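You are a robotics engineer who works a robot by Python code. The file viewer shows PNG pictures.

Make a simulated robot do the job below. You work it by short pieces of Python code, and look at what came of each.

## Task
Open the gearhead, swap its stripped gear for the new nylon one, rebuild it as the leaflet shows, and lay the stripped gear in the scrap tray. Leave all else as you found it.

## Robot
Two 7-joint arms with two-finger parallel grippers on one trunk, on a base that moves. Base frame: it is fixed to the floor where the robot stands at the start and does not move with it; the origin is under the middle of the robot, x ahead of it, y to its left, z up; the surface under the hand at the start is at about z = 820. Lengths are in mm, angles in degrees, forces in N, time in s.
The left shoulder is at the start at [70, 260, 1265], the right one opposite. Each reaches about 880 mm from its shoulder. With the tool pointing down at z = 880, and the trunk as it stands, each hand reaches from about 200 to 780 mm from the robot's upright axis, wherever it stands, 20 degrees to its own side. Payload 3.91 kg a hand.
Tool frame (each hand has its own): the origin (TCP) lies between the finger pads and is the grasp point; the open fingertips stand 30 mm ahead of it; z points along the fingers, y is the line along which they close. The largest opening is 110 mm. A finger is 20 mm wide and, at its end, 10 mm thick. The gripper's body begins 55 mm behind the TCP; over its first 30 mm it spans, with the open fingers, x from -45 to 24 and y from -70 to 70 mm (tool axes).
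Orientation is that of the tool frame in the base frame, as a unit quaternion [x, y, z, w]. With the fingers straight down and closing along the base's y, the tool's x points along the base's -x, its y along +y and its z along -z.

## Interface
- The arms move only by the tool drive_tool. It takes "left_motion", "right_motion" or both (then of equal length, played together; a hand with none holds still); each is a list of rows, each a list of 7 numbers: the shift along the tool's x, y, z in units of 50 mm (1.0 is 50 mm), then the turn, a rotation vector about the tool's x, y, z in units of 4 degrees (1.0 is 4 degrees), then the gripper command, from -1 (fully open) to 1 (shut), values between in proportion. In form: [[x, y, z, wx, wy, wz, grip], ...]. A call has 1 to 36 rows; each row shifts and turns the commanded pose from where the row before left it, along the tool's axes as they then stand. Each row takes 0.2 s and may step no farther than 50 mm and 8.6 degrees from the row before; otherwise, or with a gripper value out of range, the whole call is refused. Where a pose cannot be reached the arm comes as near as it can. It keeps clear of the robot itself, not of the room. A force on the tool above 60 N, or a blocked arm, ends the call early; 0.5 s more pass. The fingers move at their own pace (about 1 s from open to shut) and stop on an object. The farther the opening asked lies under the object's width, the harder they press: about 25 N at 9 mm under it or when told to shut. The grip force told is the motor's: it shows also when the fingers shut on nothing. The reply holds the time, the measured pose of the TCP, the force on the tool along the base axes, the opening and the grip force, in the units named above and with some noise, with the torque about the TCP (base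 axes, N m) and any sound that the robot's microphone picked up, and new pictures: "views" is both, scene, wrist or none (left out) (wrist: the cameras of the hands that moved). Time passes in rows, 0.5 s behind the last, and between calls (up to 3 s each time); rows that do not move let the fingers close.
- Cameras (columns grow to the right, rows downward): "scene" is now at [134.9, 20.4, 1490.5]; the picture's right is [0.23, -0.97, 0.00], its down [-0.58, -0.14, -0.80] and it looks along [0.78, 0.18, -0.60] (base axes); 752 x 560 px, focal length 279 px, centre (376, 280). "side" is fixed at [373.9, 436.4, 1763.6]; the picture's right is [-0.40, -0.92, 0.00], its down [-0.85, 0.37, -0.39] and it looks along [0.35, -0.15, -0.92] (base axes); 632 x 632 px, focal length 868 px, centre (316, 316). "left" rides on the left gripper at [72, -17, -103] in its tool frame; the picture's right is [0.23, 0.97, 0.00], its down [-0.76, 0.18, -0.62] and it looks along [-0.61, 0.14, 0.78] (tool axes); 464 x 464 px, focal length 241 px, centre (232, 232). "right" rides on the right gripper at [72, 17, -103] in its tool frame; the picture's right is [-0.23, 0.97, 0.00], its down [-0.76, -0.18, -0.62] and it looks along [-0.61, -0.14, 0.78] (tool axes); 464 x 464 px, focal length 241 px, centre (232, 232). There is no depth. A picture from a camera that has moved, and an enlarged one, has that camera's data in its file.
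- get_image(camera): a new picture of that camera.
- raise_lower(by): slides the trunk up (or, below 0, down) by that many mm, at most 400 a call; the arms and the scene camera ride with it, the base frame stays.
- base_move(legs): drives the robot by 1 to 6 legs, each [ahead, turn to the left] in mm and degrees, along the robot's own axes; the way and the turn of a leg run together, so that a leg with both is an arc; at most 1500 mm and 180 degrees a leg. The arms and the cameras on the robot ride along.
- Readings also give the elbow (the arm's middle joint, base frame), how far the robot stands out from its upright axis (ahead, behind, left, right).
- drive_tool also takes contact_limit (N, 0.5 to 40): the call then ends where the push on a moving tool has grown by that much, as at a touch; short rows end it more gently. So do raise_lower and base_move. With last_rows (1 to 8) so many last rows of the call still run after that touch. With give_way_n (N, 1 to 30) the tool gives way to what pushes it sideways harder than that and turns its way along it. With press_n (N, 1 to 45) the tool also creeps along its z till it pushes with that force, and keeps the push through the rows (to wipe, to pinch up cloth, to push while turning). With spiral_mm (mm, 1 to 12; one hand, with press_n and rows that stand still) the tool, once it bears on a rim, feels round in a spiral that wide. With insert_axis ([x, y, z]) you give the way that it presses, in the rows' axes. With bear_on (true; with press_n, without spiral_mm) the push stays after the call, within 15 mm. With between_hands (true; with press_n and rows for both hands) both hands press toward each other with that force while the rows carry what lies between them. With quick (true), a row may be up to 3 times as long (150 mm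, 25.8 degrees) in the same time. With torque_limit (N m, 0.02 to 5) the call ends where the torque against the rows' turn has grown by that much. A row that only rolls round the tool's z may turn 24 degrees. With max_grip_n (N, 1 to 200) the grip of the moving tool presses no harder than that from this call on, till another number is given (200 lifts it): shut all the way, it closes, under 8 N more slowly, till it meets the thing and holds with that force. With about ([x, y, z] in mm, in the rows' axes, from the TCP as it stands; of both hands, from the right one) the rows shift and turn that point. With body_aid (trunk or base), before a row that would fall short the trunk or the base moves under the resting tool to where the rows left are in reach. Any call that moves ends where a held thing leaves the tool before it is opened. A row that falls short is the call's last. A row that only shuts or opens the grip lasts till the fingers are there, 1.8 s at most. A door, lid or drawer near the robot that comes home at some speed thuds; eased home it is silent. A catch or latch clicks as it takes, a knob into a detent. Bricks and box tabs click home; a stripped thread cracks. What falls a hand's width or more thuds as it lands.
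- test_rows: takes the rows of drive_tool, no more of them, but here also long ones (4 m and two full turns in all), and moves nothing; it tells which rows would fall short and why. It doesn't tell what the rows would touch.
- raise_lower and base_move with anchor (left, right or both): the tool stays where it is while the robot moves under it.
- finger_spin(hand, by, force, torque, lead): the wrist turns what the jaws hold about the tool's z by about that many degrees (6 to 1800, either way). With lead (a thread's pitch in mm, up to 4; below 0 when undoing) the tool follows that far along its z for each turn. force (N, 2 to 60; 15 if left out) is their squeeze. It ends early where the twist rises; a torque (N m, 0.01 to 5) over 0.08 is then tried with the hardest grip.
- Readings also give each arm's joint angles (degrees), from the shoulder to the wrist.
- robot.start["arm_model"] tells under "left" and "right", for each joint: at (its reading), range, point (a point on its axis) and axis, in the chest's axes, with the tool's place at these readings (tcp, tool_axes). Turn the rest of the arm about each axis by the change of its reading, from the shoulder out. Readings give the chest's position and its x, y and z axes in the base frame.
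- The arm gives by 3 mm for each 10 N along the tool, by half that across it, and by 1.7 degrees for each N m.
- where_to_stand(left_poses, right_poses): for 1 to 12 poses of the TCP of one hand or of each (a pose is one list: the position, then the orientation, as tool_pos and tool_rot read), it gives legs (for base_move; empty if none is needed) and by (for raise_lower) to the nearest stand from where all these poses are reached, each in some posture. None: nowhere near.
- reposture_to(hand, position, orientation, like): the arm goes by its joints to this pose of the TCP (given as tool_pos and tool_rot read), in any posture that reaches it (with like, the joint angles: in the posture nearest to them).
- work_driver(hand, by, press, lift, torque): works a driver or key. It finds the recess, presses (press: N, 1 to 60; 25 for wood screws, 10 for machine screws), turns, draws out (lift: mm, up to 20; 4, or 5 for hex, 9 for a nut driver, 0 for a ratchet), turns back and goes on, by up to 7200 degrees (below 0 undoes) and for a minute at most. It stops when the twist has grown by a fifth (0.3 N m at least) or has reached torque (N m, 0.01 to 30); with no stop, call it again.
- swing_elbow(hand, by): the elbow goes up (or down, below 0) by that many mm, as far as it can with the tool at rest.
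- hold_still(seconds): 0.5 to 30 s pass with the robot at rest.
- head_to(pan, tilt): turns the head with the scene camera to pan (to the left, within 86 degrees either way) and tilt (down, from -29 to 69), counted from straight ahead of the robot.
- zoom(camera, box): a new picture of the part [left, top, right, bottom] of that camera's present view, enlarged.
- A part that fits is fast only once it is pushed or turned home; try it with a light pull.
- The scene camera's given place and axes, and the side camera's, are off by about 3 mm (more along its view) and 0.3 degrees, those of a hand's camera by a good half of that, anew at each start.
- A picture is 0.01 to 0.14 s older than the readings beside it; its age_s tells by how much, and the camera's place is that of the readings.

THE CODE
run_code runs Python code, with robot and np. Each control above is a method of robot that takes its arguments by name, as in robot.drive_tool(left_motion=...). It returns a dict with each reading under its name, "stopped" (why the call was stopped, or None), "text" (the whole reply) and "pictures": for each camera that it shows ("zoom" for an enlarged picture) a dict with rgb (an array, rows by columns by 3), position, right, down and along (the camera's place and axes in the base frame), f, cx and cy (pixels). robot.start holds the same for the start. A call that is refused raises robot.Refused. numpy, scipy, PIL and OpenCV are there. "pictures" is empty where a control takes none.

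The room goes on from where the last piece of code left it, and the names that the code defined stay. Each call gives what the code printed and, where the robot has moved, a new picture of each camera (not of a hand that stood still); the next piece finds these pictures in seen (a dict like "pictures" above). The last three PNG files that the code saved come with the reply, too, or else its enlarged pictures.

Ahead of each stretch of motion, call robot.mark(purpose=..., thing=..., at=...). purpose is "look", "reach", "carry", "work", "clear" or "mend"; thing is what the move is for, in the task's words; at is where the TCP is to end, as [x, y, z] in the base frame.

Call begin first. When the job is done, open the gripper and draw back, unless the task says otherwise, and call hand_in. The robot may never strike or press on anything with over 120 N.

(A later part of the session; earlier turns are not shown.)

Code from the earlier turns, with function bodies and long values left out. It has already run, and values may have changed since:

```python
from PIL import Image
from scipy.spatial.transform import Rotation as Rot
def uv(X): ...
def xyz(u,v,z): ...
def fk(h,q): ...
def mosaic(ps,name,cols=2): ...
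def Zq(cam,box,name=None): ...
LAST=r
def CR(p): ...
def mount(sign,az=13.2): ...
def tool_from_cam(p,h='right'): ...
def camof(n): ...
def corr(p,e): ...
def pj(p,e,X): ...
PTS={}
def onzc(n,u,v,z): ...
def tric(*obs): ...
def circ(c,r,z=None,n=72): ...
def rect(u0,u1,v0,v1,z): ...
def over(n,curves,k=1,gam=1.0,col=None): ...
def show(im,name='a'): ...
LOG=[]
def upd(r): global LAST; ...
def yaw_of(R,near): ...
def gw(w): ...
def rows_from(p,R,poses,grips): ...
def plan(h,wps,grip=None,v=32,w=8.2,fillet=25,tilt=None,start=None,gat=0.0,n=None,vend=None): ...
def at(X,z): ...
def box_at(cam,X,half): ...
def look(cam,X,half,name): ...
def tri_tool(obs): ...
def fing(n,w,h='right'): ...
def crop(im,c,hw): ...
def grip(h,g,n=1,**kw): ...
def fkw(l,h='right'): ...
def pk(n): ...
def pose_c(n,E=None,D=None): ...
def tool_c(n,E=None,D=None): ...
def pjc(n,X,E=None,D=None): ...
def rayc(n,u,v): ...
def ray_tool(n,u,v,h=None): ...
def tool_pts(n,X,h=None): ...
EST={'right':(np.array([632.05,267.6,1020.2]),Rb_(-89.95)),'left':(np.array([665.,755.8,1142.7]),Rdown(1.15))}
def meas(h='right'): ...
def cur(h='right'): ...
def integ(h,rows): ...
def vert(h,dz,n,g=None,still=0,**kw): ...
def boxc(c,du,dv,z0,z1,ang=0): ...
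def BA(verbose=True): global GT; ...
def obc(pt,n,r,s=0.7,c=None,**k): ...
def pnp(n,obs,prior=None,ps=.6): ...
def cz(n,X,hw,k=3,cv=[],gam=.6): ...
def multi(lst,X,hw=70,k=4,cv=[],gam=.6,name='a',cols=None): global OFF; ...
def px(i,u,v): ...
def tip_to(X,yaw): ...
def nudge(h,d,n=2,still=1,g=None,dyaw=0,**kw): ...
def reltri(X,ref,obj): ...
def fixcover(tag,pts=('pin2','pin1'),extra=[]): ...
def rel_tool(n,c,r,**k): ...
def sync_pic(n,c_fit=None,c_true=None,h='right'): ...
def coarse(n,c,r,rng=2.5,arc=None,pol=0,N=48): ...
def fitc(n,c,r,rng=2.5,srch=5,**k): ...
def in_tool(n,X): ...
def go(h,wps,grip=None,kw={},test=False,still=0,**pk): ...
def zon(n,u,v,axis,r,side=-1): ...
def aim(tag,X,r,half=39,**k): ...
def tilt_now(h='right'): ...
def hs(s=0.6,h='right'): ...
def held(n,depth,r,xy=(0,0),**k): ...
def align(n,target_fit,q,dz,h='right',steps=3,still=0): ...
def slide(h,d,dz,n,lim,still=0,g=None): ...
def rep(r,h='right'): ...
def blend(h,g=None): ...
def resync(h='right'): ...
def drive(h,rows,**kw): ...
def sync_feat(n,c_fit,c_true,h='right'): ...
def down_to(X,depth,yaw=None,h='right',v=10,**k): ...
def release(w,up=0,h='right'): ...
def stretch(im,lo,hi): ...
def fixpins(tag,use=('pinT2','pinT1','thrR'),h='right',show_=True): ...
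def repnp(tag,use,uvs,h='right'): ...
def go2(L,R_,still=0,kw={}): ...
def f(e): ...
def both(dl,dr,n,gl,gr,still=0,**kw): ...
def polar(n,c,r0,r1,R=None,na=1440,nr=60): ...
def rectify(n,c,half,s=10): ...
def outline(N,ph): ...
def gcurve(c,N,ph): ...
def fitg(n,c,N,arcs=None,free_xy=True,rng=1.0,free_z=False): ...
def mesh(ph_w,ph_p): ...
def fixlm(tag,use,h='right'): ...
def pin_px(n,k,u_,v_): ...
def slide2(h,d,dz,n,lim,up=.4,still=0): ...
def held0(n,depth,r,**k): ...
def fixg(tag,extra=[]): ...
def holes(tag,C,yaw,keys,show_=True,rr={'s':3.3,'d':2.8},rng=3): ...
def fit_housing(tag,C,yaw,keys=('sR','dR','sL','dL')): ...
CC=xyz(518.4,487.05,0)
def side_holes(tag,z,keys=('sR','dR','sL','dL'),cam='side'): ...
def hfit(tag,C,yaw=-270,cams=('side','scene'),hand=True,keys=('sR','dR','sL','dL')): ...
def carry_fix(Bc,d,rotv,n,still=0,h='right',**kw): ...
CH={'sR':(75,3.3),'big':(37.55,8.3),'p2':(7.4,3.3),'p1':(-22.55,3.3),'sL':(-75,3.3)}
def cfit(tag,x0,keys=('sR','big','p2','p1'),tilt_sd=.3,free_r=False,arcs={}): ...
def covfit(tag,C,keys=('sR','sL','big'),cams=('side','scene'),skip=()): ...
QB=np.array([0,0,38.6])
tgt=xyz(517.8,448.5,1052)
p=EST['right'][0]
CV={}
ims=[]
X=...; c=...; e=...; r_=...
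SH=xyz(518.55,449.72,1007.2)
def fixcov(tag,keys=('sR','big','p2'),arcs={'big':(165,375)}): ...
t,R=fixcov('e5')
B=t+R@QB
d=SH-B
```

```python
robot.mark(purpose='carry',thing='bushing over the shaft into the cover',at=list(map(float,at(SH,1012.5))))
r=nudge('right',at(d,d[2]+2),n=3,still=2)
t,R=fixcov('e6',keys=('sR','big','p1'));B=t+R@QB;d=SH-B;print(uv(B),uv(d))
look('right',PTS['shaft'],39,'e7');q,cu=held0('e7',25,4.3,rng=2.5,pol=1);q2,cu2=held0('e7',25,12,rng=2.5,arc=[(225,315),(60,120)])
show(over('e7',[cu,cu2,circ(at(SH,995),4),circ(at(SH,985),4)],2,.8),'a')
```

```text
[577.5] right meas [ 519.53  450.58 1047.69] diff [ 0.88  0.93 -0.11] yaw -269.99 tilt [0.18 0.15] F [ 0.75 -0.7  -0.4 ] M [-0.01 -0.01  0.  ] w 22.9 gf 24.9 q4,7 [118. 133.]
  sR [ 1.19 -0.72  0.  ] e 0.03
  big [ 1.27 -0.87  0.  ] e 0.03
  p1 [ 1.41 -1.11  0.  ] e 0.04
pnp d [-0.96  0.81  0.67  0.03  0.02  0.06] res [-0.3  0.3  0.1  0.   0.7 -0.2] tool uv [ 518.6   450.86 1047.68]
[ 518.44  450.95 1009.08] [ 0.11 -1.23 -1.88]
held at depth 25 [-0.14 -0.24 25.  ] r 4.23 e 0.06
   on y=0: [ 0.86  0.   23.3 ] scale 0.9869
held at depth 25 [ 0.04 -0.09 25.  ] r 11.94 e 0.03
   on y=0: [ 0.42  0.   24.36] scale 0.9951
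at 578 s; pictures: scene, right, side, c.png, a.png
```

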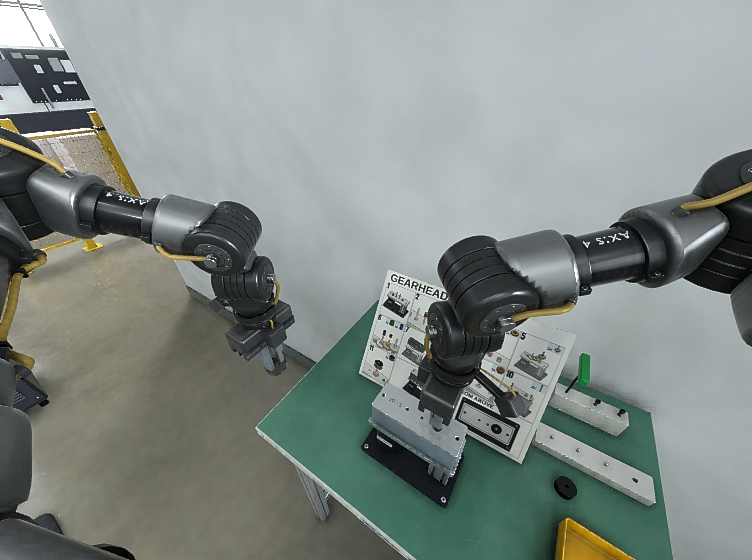

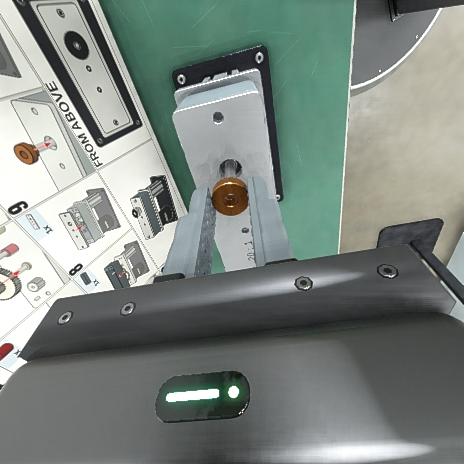

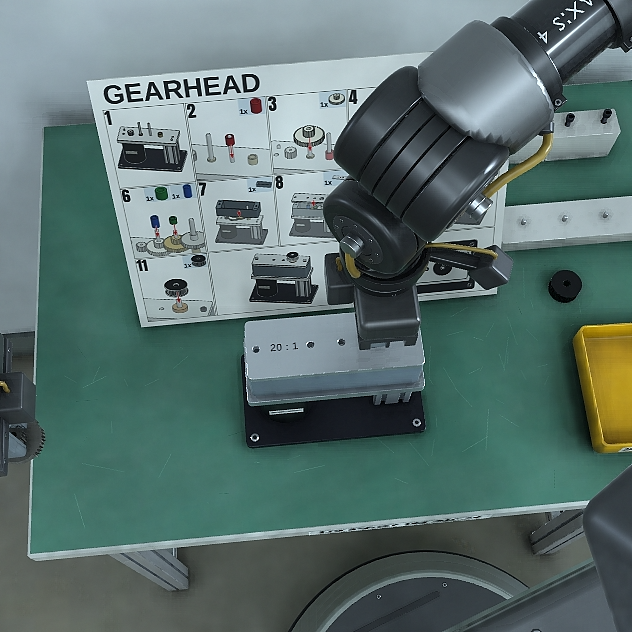

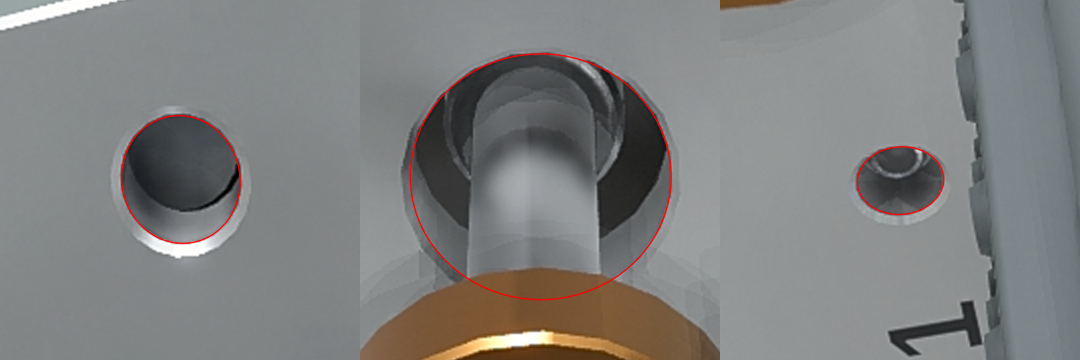

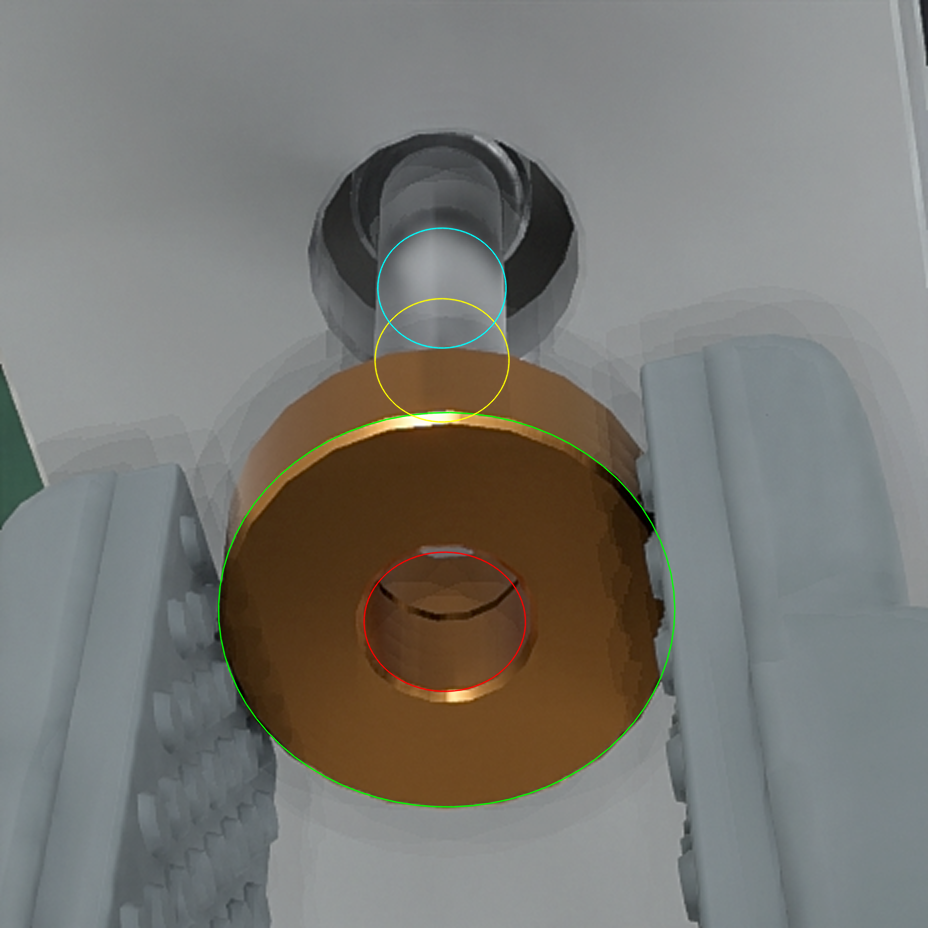

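```python
r=slide2('right',xyz(.1,-1.05,0),-38,13,7,up=-.3)
```

```text
[581.3] right meas [ 518.42  449.45 1012.6 ] diff [0. 0. 0.] yaw -269.98 tilt [0.15 0.17] F [-0.35 -0.22  0.7 ] M [ 0.    0.02 -0.02] w 22.9 gf 25.3 q4,7 [117. 133.]
   >> stopped in row 15 (right hand): the force on the tool changed by as much as was asked; the []
at 581 s; pictures: scene, right, side
```

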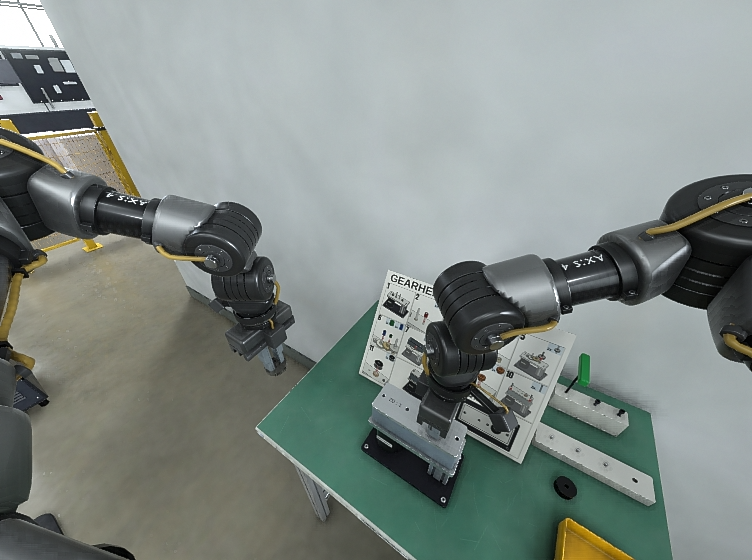

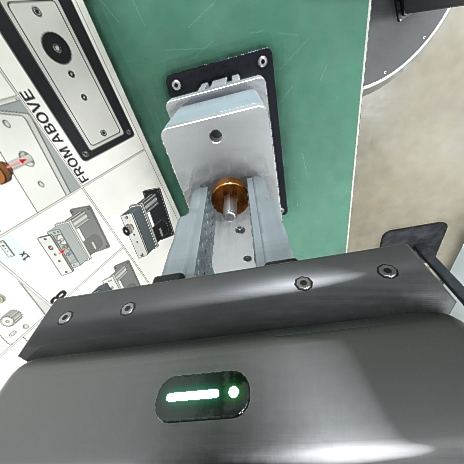

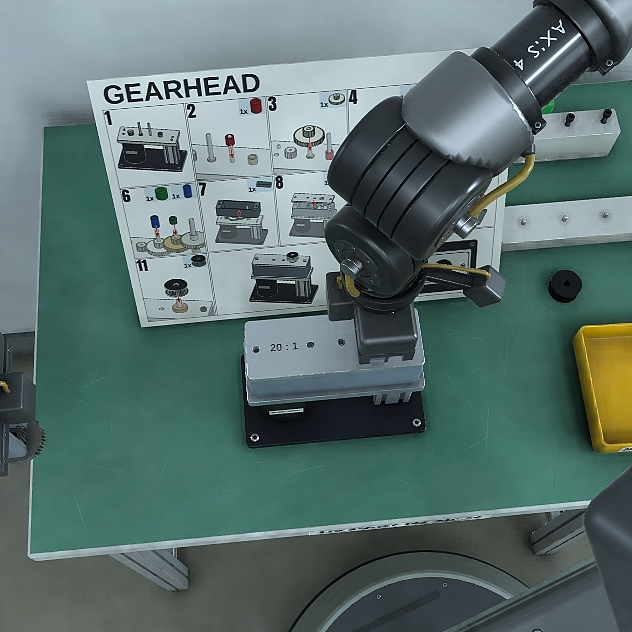

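```python
for L in LOG:
    if 'right_width' in L and 30<L['clock']<335:
        R=Rot.from_quat(L['right_tool_rot']);y=yaw_of(R,-L['right_joint angles'][6]-165)
        known=('clock','left_','right_','trunk','robot x','stands','chest','head pan','right joints allow','left joints allow')
        ex=[l[:230] for l in L['text'].split('\n') if not l.startswith(known) and l.strip()]
        print(L['clock'],uv(L['right_tool_pos']).round(1),'yaw %.0f'%y,'q7 %.0f'%L['right_joint angles'][6],'w',L['right_width'],ex)
print(robot.start['arm_model']['right'])
```

```text
31.0 [ 819.9  228.1 1014. ] yaw -360 q7 152 w 46.0 []
32.5 [818.9 226.8 962.5] yaw -360 q7 152 w 34.5 []
33.2 [817.6 227.7 963.4] yaw -360 q7 152 w 17.7 []
35.9 [ 818.3  227.2 1018.6] yaw -360 q7 153 w 17.7 []
40.3 [ 517.9  412.  1145. ] yaw -240 q7 106 w 17.7 []
41.6 [ 520.9  411.2 1132.3] yaw -240 q7 105 w 17.7 []
81.1 [ 520.6  412.2 1128.5] yaw -45 q7 -91 w 17.7 ['turned: -359.0']
87.0 [ 520.   561.6 1133.8] yaw -240 q7 94 w 17.7 []
87.7 [ 518.3  562.7 1132.7] yaw -240 q7 95 w 17.7 []
117.2 [ 518.3  561.9 1124.9] yaw -151 q7 13 w 17.7 ['turned: -269.0']
124.3 [ 817.5  226.3 1017.9] yaw -360 q7 155 w 17.7 []
125.0 [ 817.7  227.5 1014. ] yaw -360 q7 155 w 17.7 []
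126.4 [ 818.1  227.6 1005.5] yaw -360 q7 155 w 17.7 []
129.2 [816.8 226.2 964. ] yaw -360 q7 153 w 17.7 []
130.4 [817.9 227.2 962.4] yaw -360 q7 153 w 34.4 []
134.9 [ 517.3  409.8 1028.2] yaw -270 q7 136 w 22.5 []
135.6 [ 517.6  409.6 1028.3] yaw -270 q7 136 w 22.5 []
136.3 [ 517.6  409.6 1028.3] yaw -270 q7 136 w 22.5 []
137.0 [ 517.5  409.6 1028.3] yaw -270 q7 136 w 22.5 []
138.5 [ 518.8  413.9 1011.3] yaw -270 q7 134 w 22.5 []
139.0 [ 518.3  412.6 1011.6] yaw -270 q7 135 w 22.5 []
197.1 [ 519.8  412.8 1019.7] yaw 20 q7 -156 w 8.9 ['fingers rolled: -1010.0', 'strokes: 6', 'stopped: it has come off its thread and is still held']
199.9 [ 518.6  411.1 1079.4] yaw 20 q7 -155 w 8.9 []
204.1 [817.4 123.1 962.6] yaw -90 q7 -124 w 8.9 []
204.5 [818.6 121.8 962.1] yaw -90 q7 -124 w 8.9 []
205.8 [819.1 121.4 955.9] yaw -90 q7 -126 w 8.9 []
209.0 [819.9 121.8 913.3] yaw -90 q7 -126 w 8.9 ["stopped in row 12 (right hand): the force on the tool changed by as much as was asked; the commanded pose now lies on the row's line, as far along as the tool got"]
209.6 [820.  121.9 913. ] yaw -90 q7 -126 w 21.5 []
216.4 [ 517.8  561.2 1027.1] yaw -270 q7 124 w 21.5 []
217.6 [ 517.5  561.5 1011.9] yaw -270 q7 124 w 21.5 []
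282.5 [ 518.5  563.6 1015.2] yaw -110 q7 -35 w 15.3 ['fingers rolled: -880.0', 'strokes: 7']
283.3 [ 518.7  561.5 1014.5] yaw -110 q7 -35 w 21.5 []
303.6 [ 519.   562.  1019.8] yaw 20 q7 -158 w 8.8 ['fingers rolled: -310.0', 'strokes: 4', 'stopped: it has come off its thread and is still held']
306.5 [ 519.6  563.4 1077.3] yaw 20 q7 -158 w 8.8 []
311.6 [820.2 168.7 965.6] yaw -90 q7 -120 w 8.8 []
312.3 [817.6 166.2 962.2] yaw -90 q7 -120 w 8.8 []
313.6 [818.5 164.8 955. ] yaw -90 q7 -120 w 8.8 []
316.7 [818.9 165.2 912.4] yaw -90 q7 -122 w 8.8 ["stopped in row 12 (right hand): the force on the tool changed by as much as was asked; the commanded pose now lies on the row's line, as far along as the tool got"]
317.2 [819.1 165.2 912.1] yaw -90 q7 -122 w 21.8 []
323.8 [ 517.   448.9 1026.3] yaw -270 q7 134 w 35.4 []
324.8 [ 518.3  450.3 1012. ] yaw -270 q7 133 w 35.4 []
325.4 [ 518.3  450.6 1012.2] yaw -270 q7 133 w 22.9 []
326.6 [ 519.2  451.4 1016.3] yaw -270 q7 133 w 22.9 []
328.6 [ 519.2  449.4 1053.8] yaw -270 q7 134 w 22.9 []
331.6 [594.7 247.8 863.7] yaw -270 q7 101 w 22.9 []
333.7 [594.6 246.7 858.1] yaw -270 q7 100 w 22.9 ["stopped in row 8 (right hand): the force on the tool changed by as much as was asked; the commanded pose now lies on the row's line, as far along as the tool got"]
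334.2 [594.8 246.9 857.9] yaw -270 q7 100 w 36.0 []
{'at': [115.14, -3.64, -100.76, 95.7, -75.01, 23.73, -169.91], 'range': [[-66.0, 170.0], [-23.0, 147.0], [-147.0, 147.0], [2.0, 144.0], [-84.0, 84.0], [-115.0, 115.0], [-172.0, 172.0]], 'point': [[69.8, -188.1, 0.0], [69.8, -260.4, 0.0], [172.3, -253.2, 48.2], [412.3, -206.1, 154.5], [424.8, 23.9, 112.1], [455.5, 29.4, 41.1], [455.5, 29.4, -13.9]], 'axis': [[0.0, -1.0, -0.0002], [0.425, 0.0002, -0.9052], [0.9034, 0.0633, 0.4241], [-0.4282, 0.1862, 0.8843], [0.9012, 0.1604, 0.4026], [-0.1754, 0.9845, 0.0003], [0.0002, 0.0003, -1.0]], 'slides': [False, False, False, False, False, False, False], 'tcp': [455.5, 29.4, -148.9], 'tool_axes': [[-1.0, -0.0002, -0.0002], [-0.0002, 1.0, 0.0003], [0.0002, 0.0003, -1.0]]}
at 581 s; pictures: none, as the robot has not moved
```

```python
robot.mark(purpose='clear',thing='bushing',at=list(map(float,at(SH,1052))))
release(34)
SP=xyz(818.9,121.8,913)
robot.mark(purpose='reach',thing='cover screw',at=list(map(float,SP)))
p=EST['right'][0];off=xyz(2,1,0)
wps=[(at(p,1060),-270),(xyz(640,225,1040),-270),(xyz(795,128,990),-270),(at(SP+off,960),-270),(at(SP+off,930),-270)]
r=go('right',wps,grip=gw(22),gat=.35,fillet=[16,60,30,15],still=3)
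look('side',at(CC,975),110,'e8');show(over('e8',[],2,.9),'a')
c,r_,e=aim('e9',at(SP,890),4.7,rng=4);show(over('e9',[circ(c,r_),circ(at(c,871),3)],2,.6),'b')
```

```text
[581.9] right meas [ 519.68  449.02 1013.34] diff [ 1.25 -0.43  0.74] yaw -270.01 tilt [0.16 0.12] F [-0.53  0.35  0.7 ] M [-0.   -0.02 -0.03] w 33.6 gf 0.0 q4,7 [117. 133.]
[586.6] right meas [818.94 120.11 929.45] diff [-0.39 -0.54 -0.11] yaw -269.99 tilt [0.28 0.1 ] F [ 0.89  0.18 -0.6 ] M [ 0.02  0.02 -0.03] w 21.7 gf 0.0 q4,7 [77. 54.]
e9 fit-model uv [ 1.19 -1.36  0.  ] r 4.81 e 0.03 in tool [-0.56 -0.8  39.91]
at 587 s; pictures: scene, right, side, a.png, b.png
```

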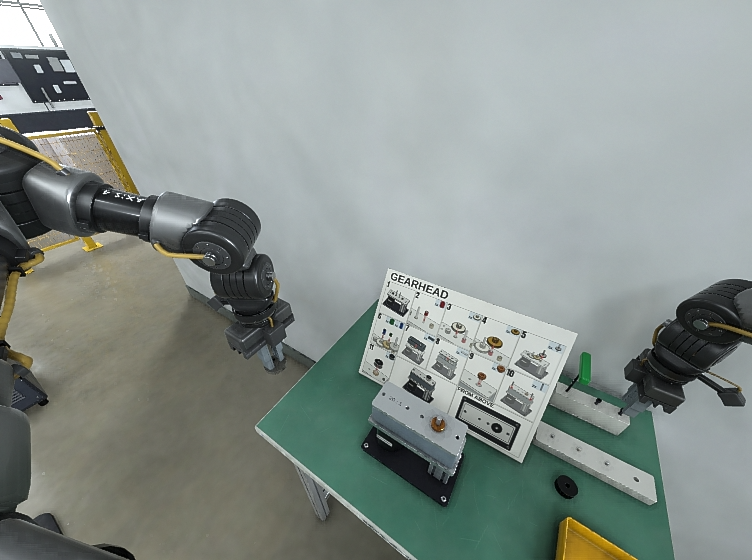

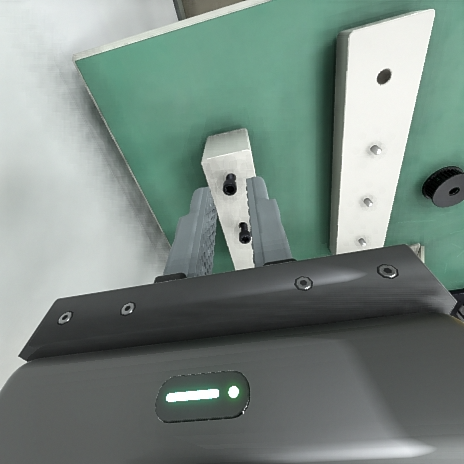

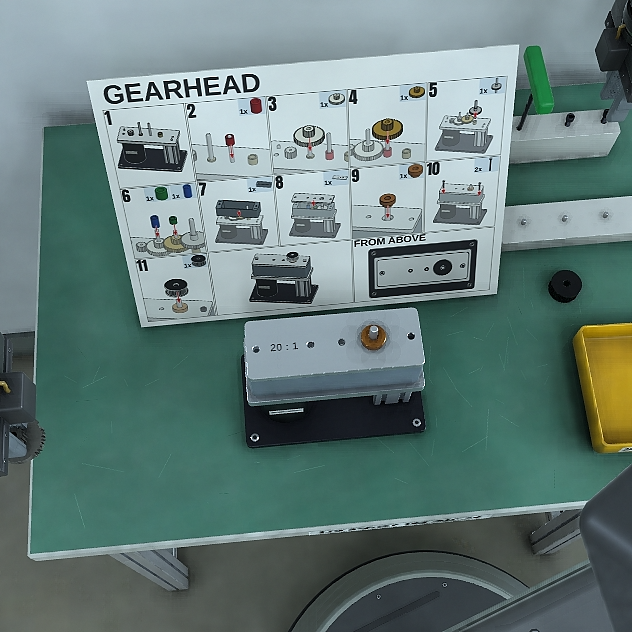

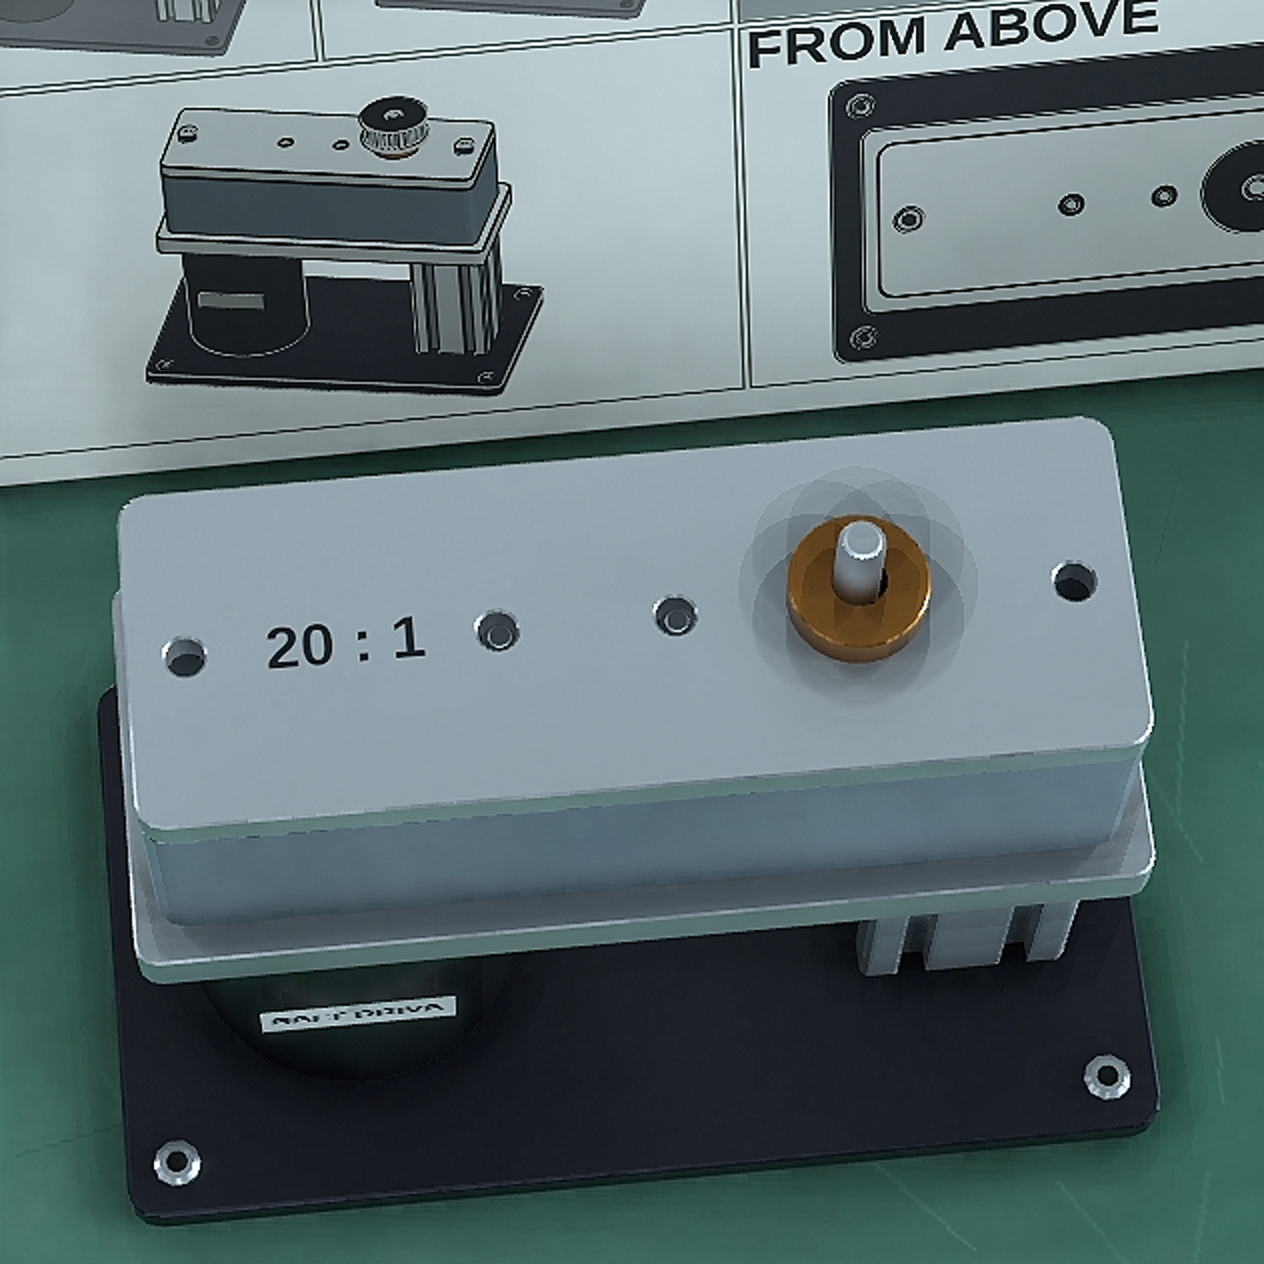

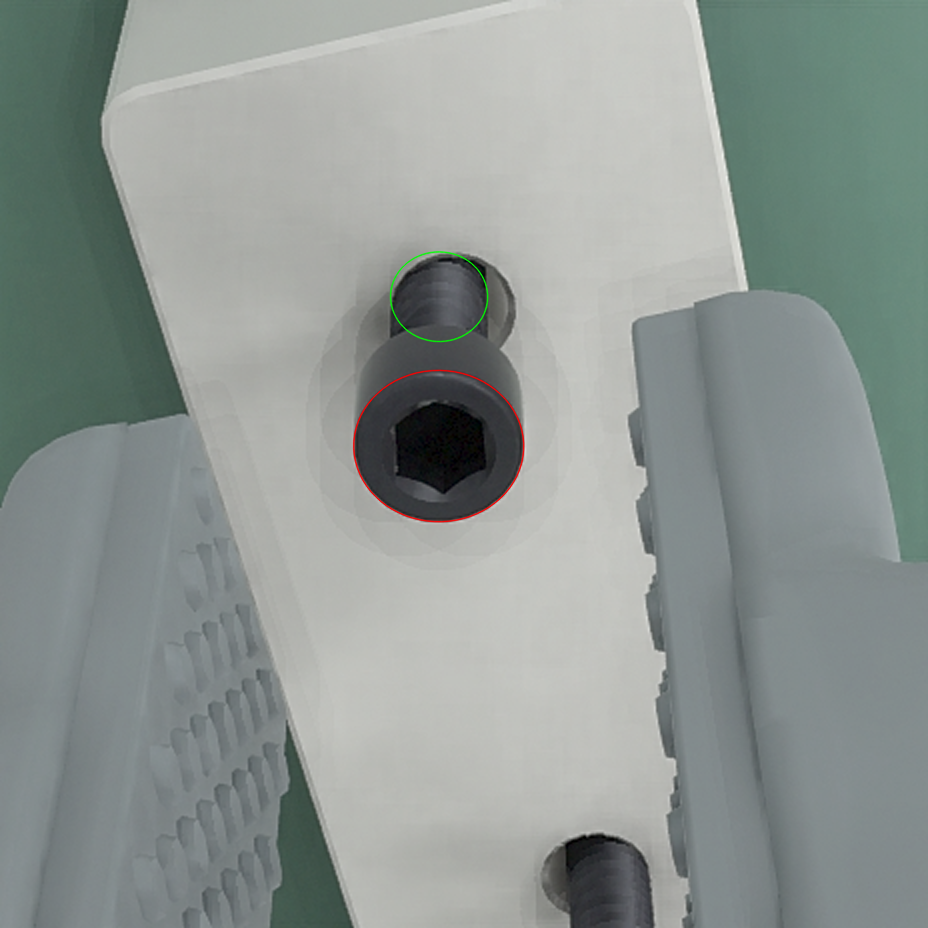

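```python
r=align('e9',c,[0,0,39.9],-15.5,steps=3)
r=grip('right',1.0)
look('right',at(SP,885),39,'f1');q,cu=held0('f1',24.6,4.85,rng=2.5,arc=[(225,315),(45,135)])
show(over('f1',[cu],2,.6),'a')
```

```text
align uv [  0.8    0.56 -15.5 ]
[587.7] right meas [821.4  121.86 914.37] diff [1.26 0.66 0.3 ] yaw -269.90 tilt [0.26 0.13] F [ 0.34 -0.41  0.5 ] M [-0.01 -0.01  0.  ] w 21.7 gf 0.0 q4,7 [76. 54.]
[588.5] right meas [819.46 121.65 915.42] diff [-0.68  0.45  1.36] yaw -269.94 tilt [0.08 0.21] F [-2.08  0.59 -0.6 ] M [-0.02  0.09 -0.03] w 8.6 gf 25.2 q4,7 [76. 54.]
held at depth 24.6 [ 0.66  0.02 24.6 ] r 4.82 e 0.04
   on y=0: [ 0.59  0.   24.73] scale 1.0010
at 589 s; pictures: scene, right, side, a.png
```

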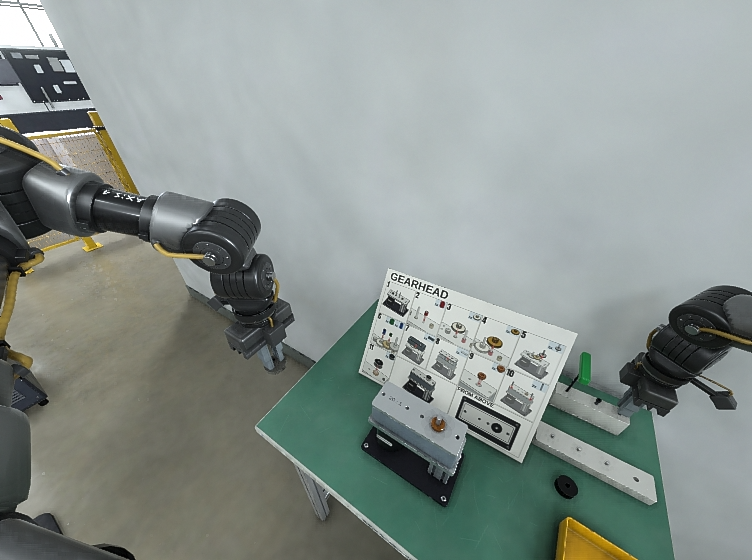

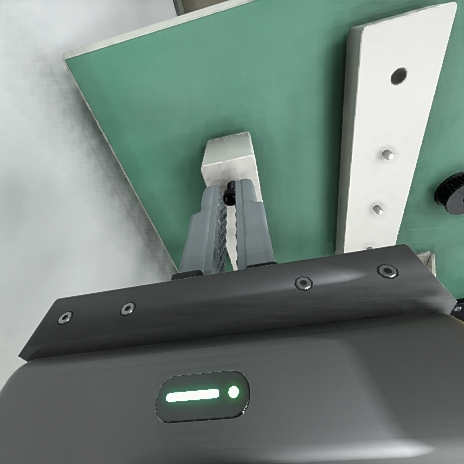

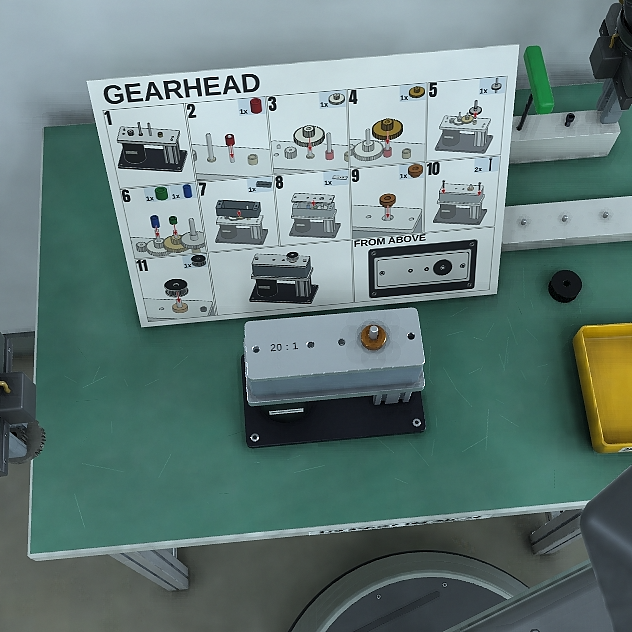

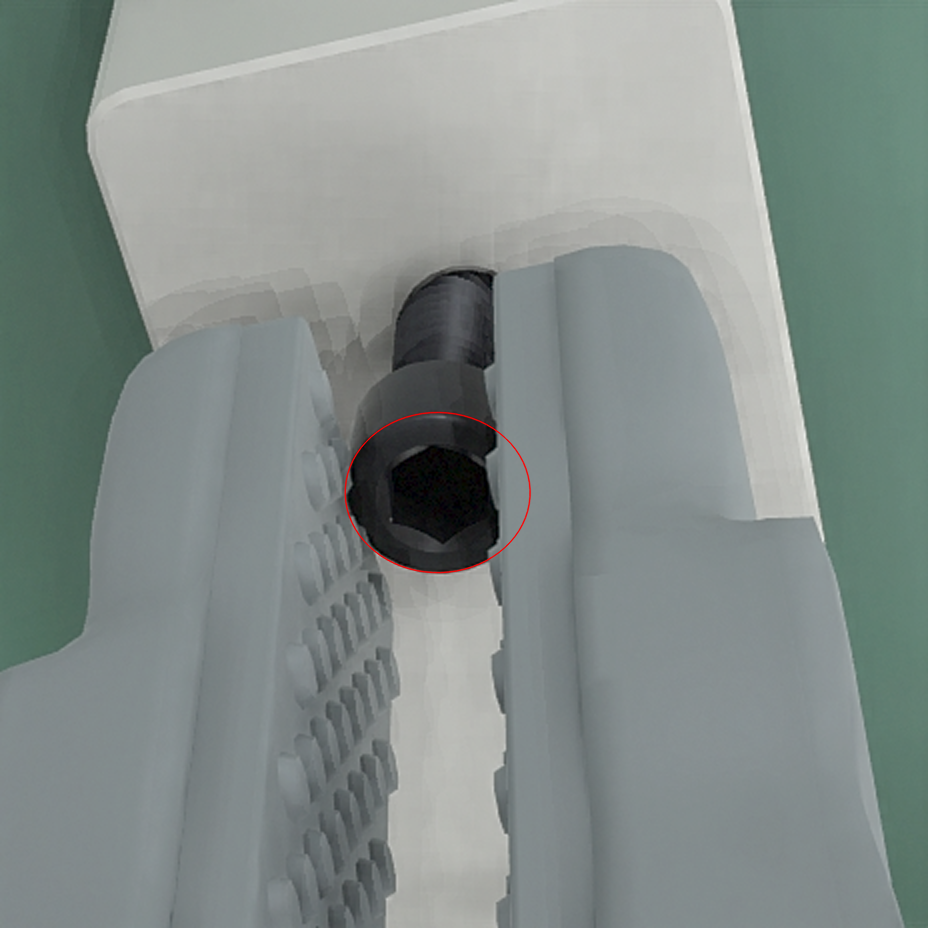

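```python
tgt=xyz(518.0,412.0,1079)
robot.mark(purpose='carry',thing='cover screw',at=list(map(float,tgt)))
r=slide('right',xyz(-1.1,0,0),56,7,10)
assert not r['stopped']
p=EST['right'][0]
wps=[(at(p,1000),-268),(xyz(745,160,1060),-235),(xyz(620,275,1095),-165),(xyz(528,400,1098),-97),(tgt,-90)]
r=go('right',wps,fillet=[15,50,60,12],still=3)
look('right',at(tgt,990),45,'f2');look('scene',at(tgt,990),31,'f2s');look('side',at(tgt,990),53,'f2d')
show(over('f2',[],2,.8),'a')
Image.fromarray(np.hstack([np.pad(over('f2s',[],1,.8),((0,72),(0,0),(0,0))),over('f2d',[],1,.8)])).save('b.png')
```

```text
[591.2] right meas [819.51 121.39 971.51] diff [0.47 0.19 1.44] yaw -269.97 tilt [0.07 0.08] F [-0.38  0.51  0.2 ] M [ 0.   -0.01  0.02] w 8.6 gf 24.9 q4,7 [79. 54.]
[597.1] right meas [ 518.56  414.71 1079.84] diff [0.11 0.54 0.17] yaw -89.84 tilt [ 0.   -0.07] F [-0.06  0.19  0.  ] M [ 0.    0.   -0.01] w 8.6 gf 24.9 q4,7 [126. -44.]
at 597 s; pictures: scene, right, side, a.png, b.png
```

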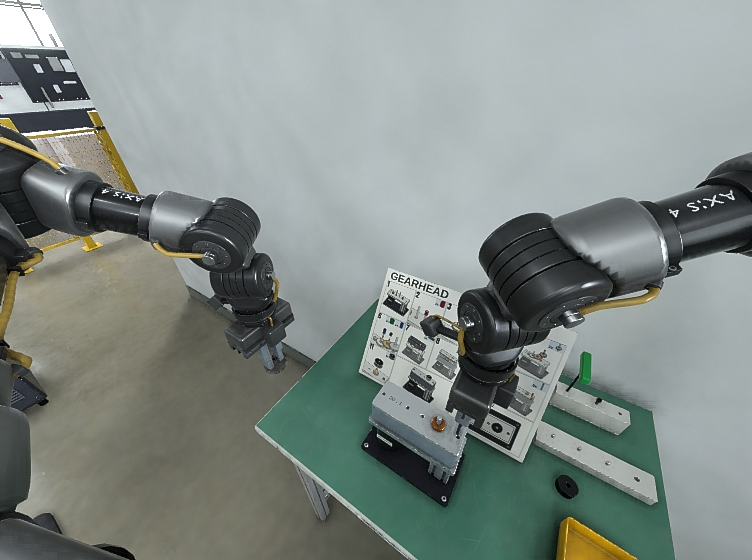

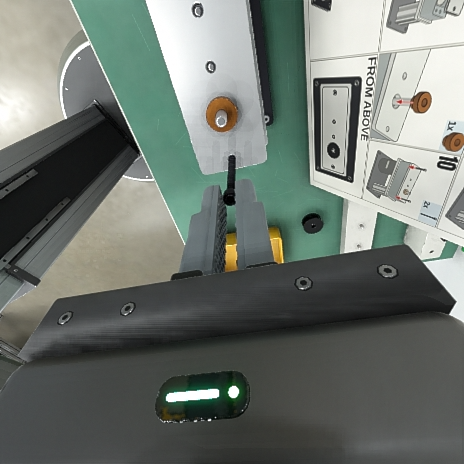

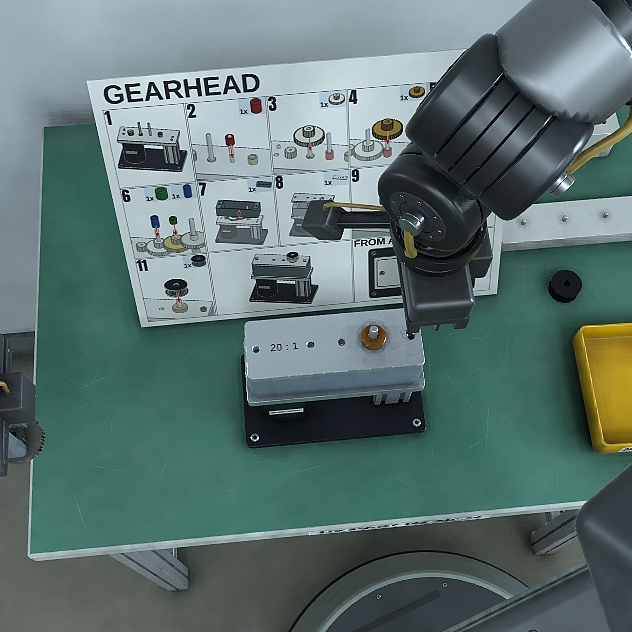

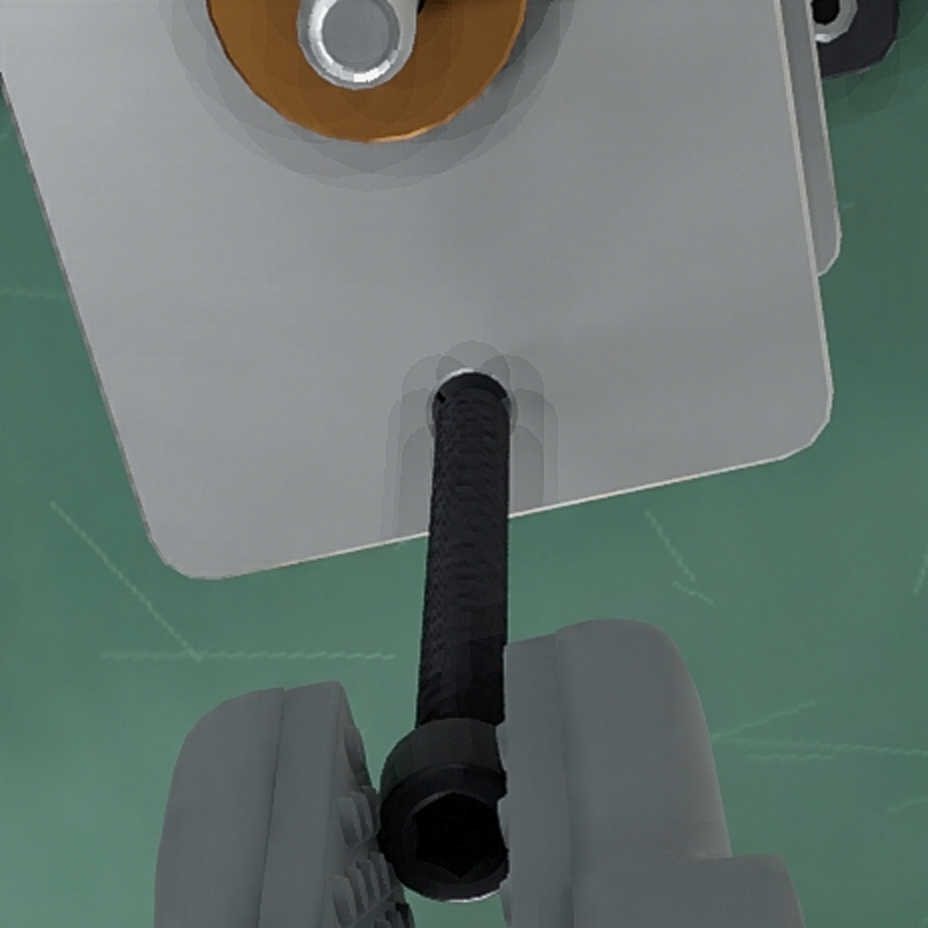

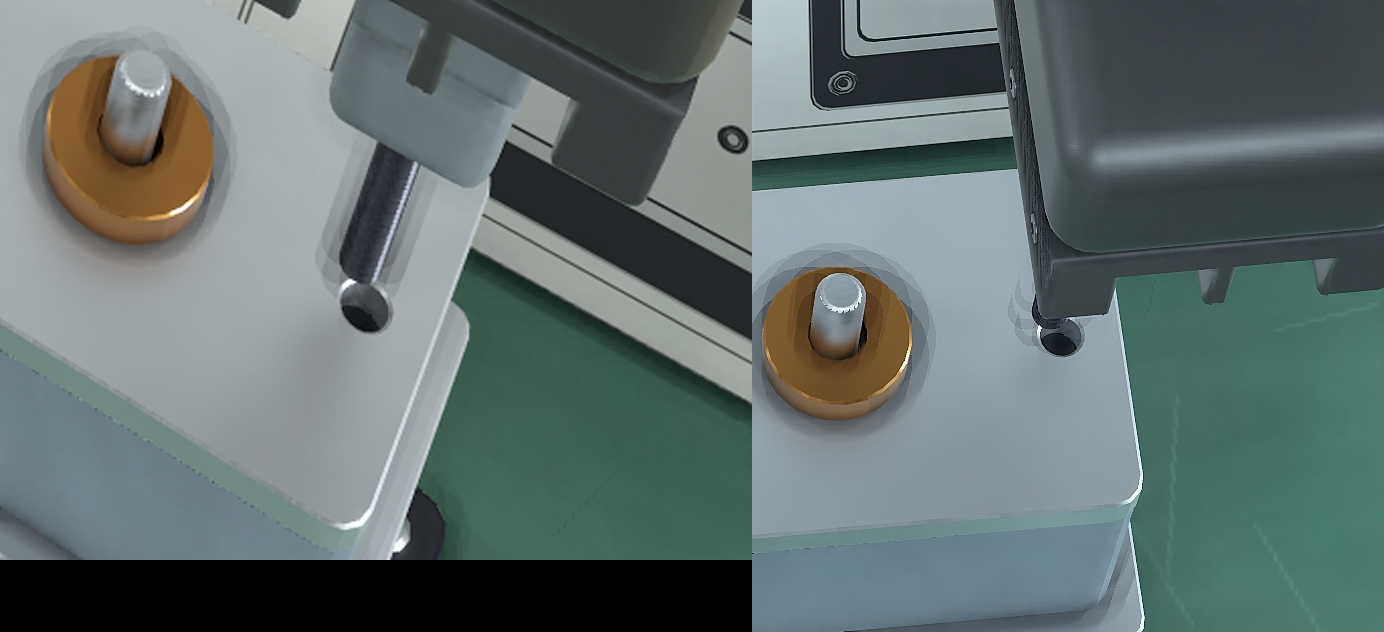

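```python
for k in ('sL','p1','p2','sR'):
    c,r_,e=fitc('e8',CV[k],3.3,pol=1,rng=1,fix_r=True,srch=3);print(k,uv(c),uv(c-CV[k]),e);CV[k]=c
t,R=fixcov('f3',keys=('p2','p1'))
QT=np.array([.6,0,90.3]);T=t+R@QT;print('tip',uv(T))
look('right',T,39,'f4')
multi(['f4','f2s','f2d'],at(CV['sR'],985),hw=55,k=5,cv=[circ(CV['sR'],3.3),circ(T,2.45),circ(T+[0,0,.6],3),circ(tool_pts('f4',QT-[0,0,15])[0],3)],gam=.55)
```

```text
sL [518.72 562.4  980.6 ] [ 0.02 -0.07  0.  ] 0.07985780047436264
p1 [518.51 509.84 980.6 ] [ 0.17 -0.01  0.  ] 0.08748359683847218
p2 [518.3  479.81 980.6 ] [-0.   -0.06  0.  ] 0.09608988201828472
sR [518.08 412.21 980.6 ] [ 0.03 -0.1   0.  ] 0.1014335318090196
  p2 [0.61 0.08 0.  ] e 0.03
  p1 [ 0.4 -0.   0. ] e 0.04
pnp d [-0.31  0.04  0.79  0.01  0.03 -0.01] res [-1.4  0.1  0.9 -0.1] tool uv [ 517.88  414.89 1079.68]
tip [517.91 415.62 989.38]
at 597 s; pictures: c.png, a.png
```

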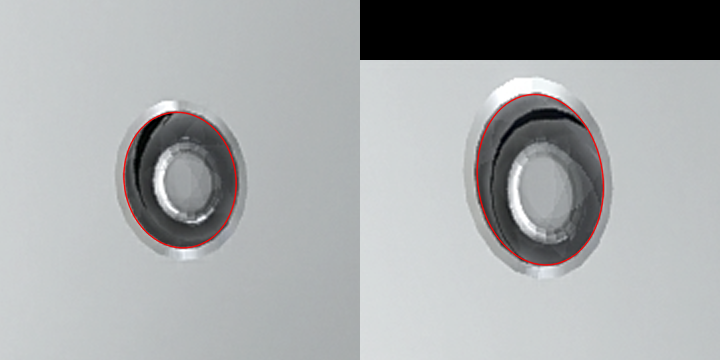

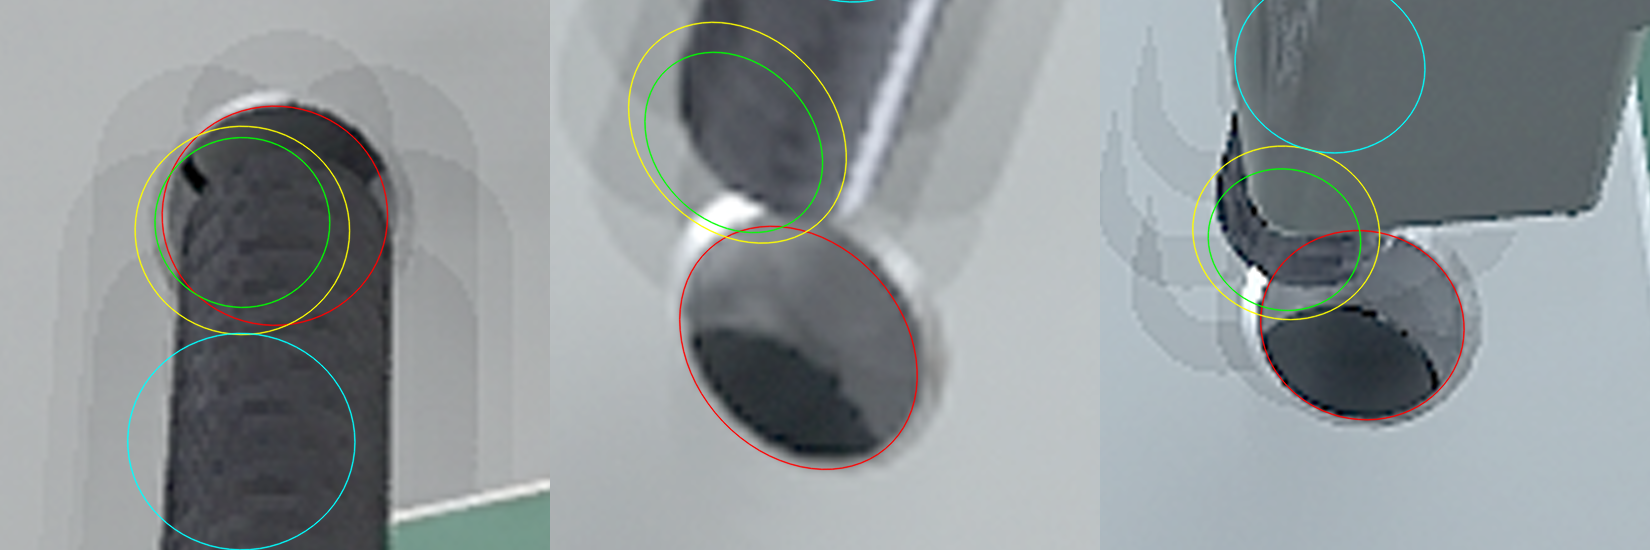

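```python
def tipfix(names,T0,shifts,k=5):
    Y,e=tric(*[(n,*(pjc(n,T0)+np.array(s)/k)) for n,s in zip(names,shifts) if s is not None]);print('tip edge',uv(Y),e);return Y
Y=tipfix(['f4','f2s','f2d'],T+[0,0,.6],[(43,20),(46,-22),(22,-32)])
print('in tool',in_tool('f4',Y))
multi(['f4','f2s','f2d'],at(CV['sR'],985),hw=55,k=5,cv=[circ(CV['sR'],3.3),circ(Y,3)],gam=.55)
```

```text
tip edge [518.98 414.79 990.12] [0.06, 0.13, 0.09]
in tool [-0.24  1.07 89.56]
at 597 s; pictures: a.png
```

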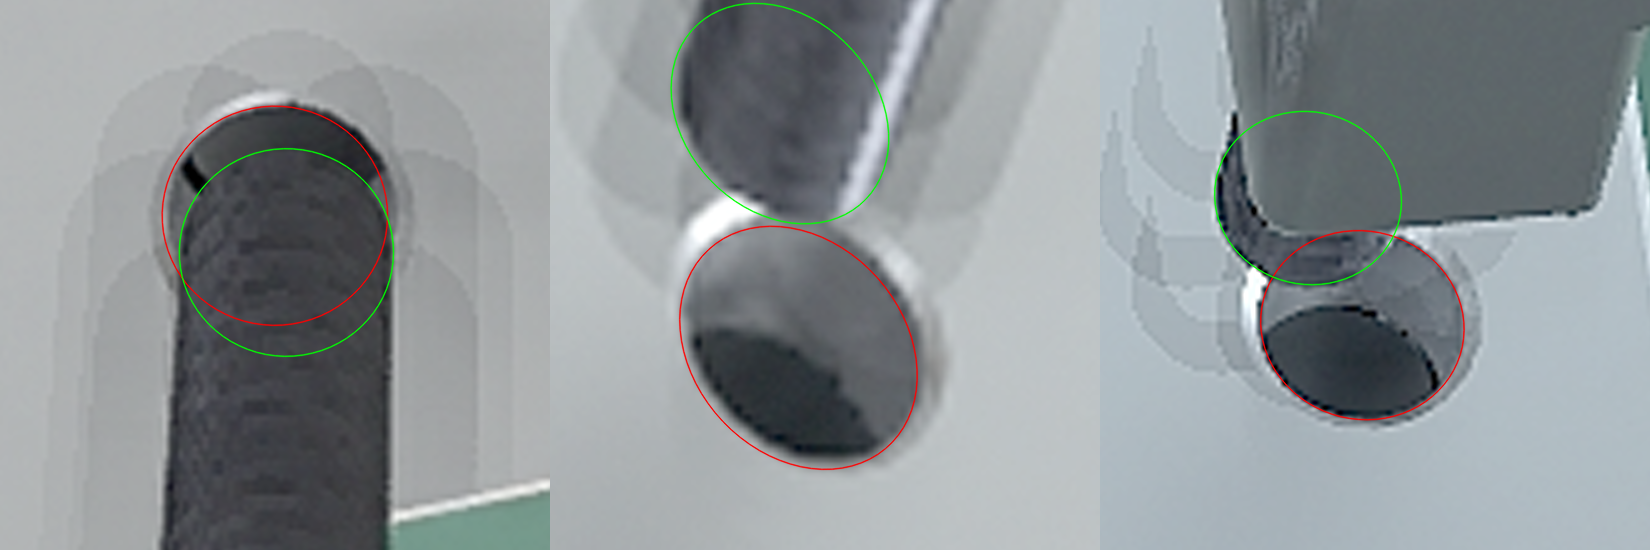

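```python
QE=in_tool('f4',Y)
robot.mark(purpose='carry',thing='cover screw into the right hole',at=list(map(float,xyz(518.4,411.6,1018))))
r=nudge('right',xyz(-.8,-2.5,-6.2),n=3,still=2)
def tipview(tag,hole,keys):
    t,R=fixcov(tag,keys=keys);T=t+R@QE;print('tip edge',uv(T),'to hole',uv(CV[hole]-T))
    look('right',T,39,tag+'h');look('scene',T,31,tag+'s');look('side',T,53,tag+'d')
    multi([tag+'h',tag+'s',tag+'d'],at(CV[hole],983),hw=55,k=5,cv=[circ(CV[hole],3.3),circ(T,3)],gam=.55);return T
T=tipview('f5','sR',('p2','p1'))
```

```text
[598.1] right meas [ 518.04  412.35 1073.38] diff [ 0.96 -0.04 -0.09] yaw -89.88 tilt [-0.03 -0.04] F [ 0.16 -0.16  0.2 ] M [-0.03 -0.05 -0.01] w 8.6 gf 25.0 q4,7 [126. -44.]
  p2 [-0.02  0.42  0.  ] e 0.03
  p1 [-0.13  0.39  0.  ] e 0.02
pnp d [-0.03 -0.34  0.2  -0.02  0.   -0.02] res [-0.5  0.2  0.5 -0.1] tool uv [ 517.83  412.04 1073.39]
tip edge [518.95 411.8  983.83] to hole [-0.87  0.42 -3.23]
at 598 s; pictures: scene, right, side, c.png, a.png
```

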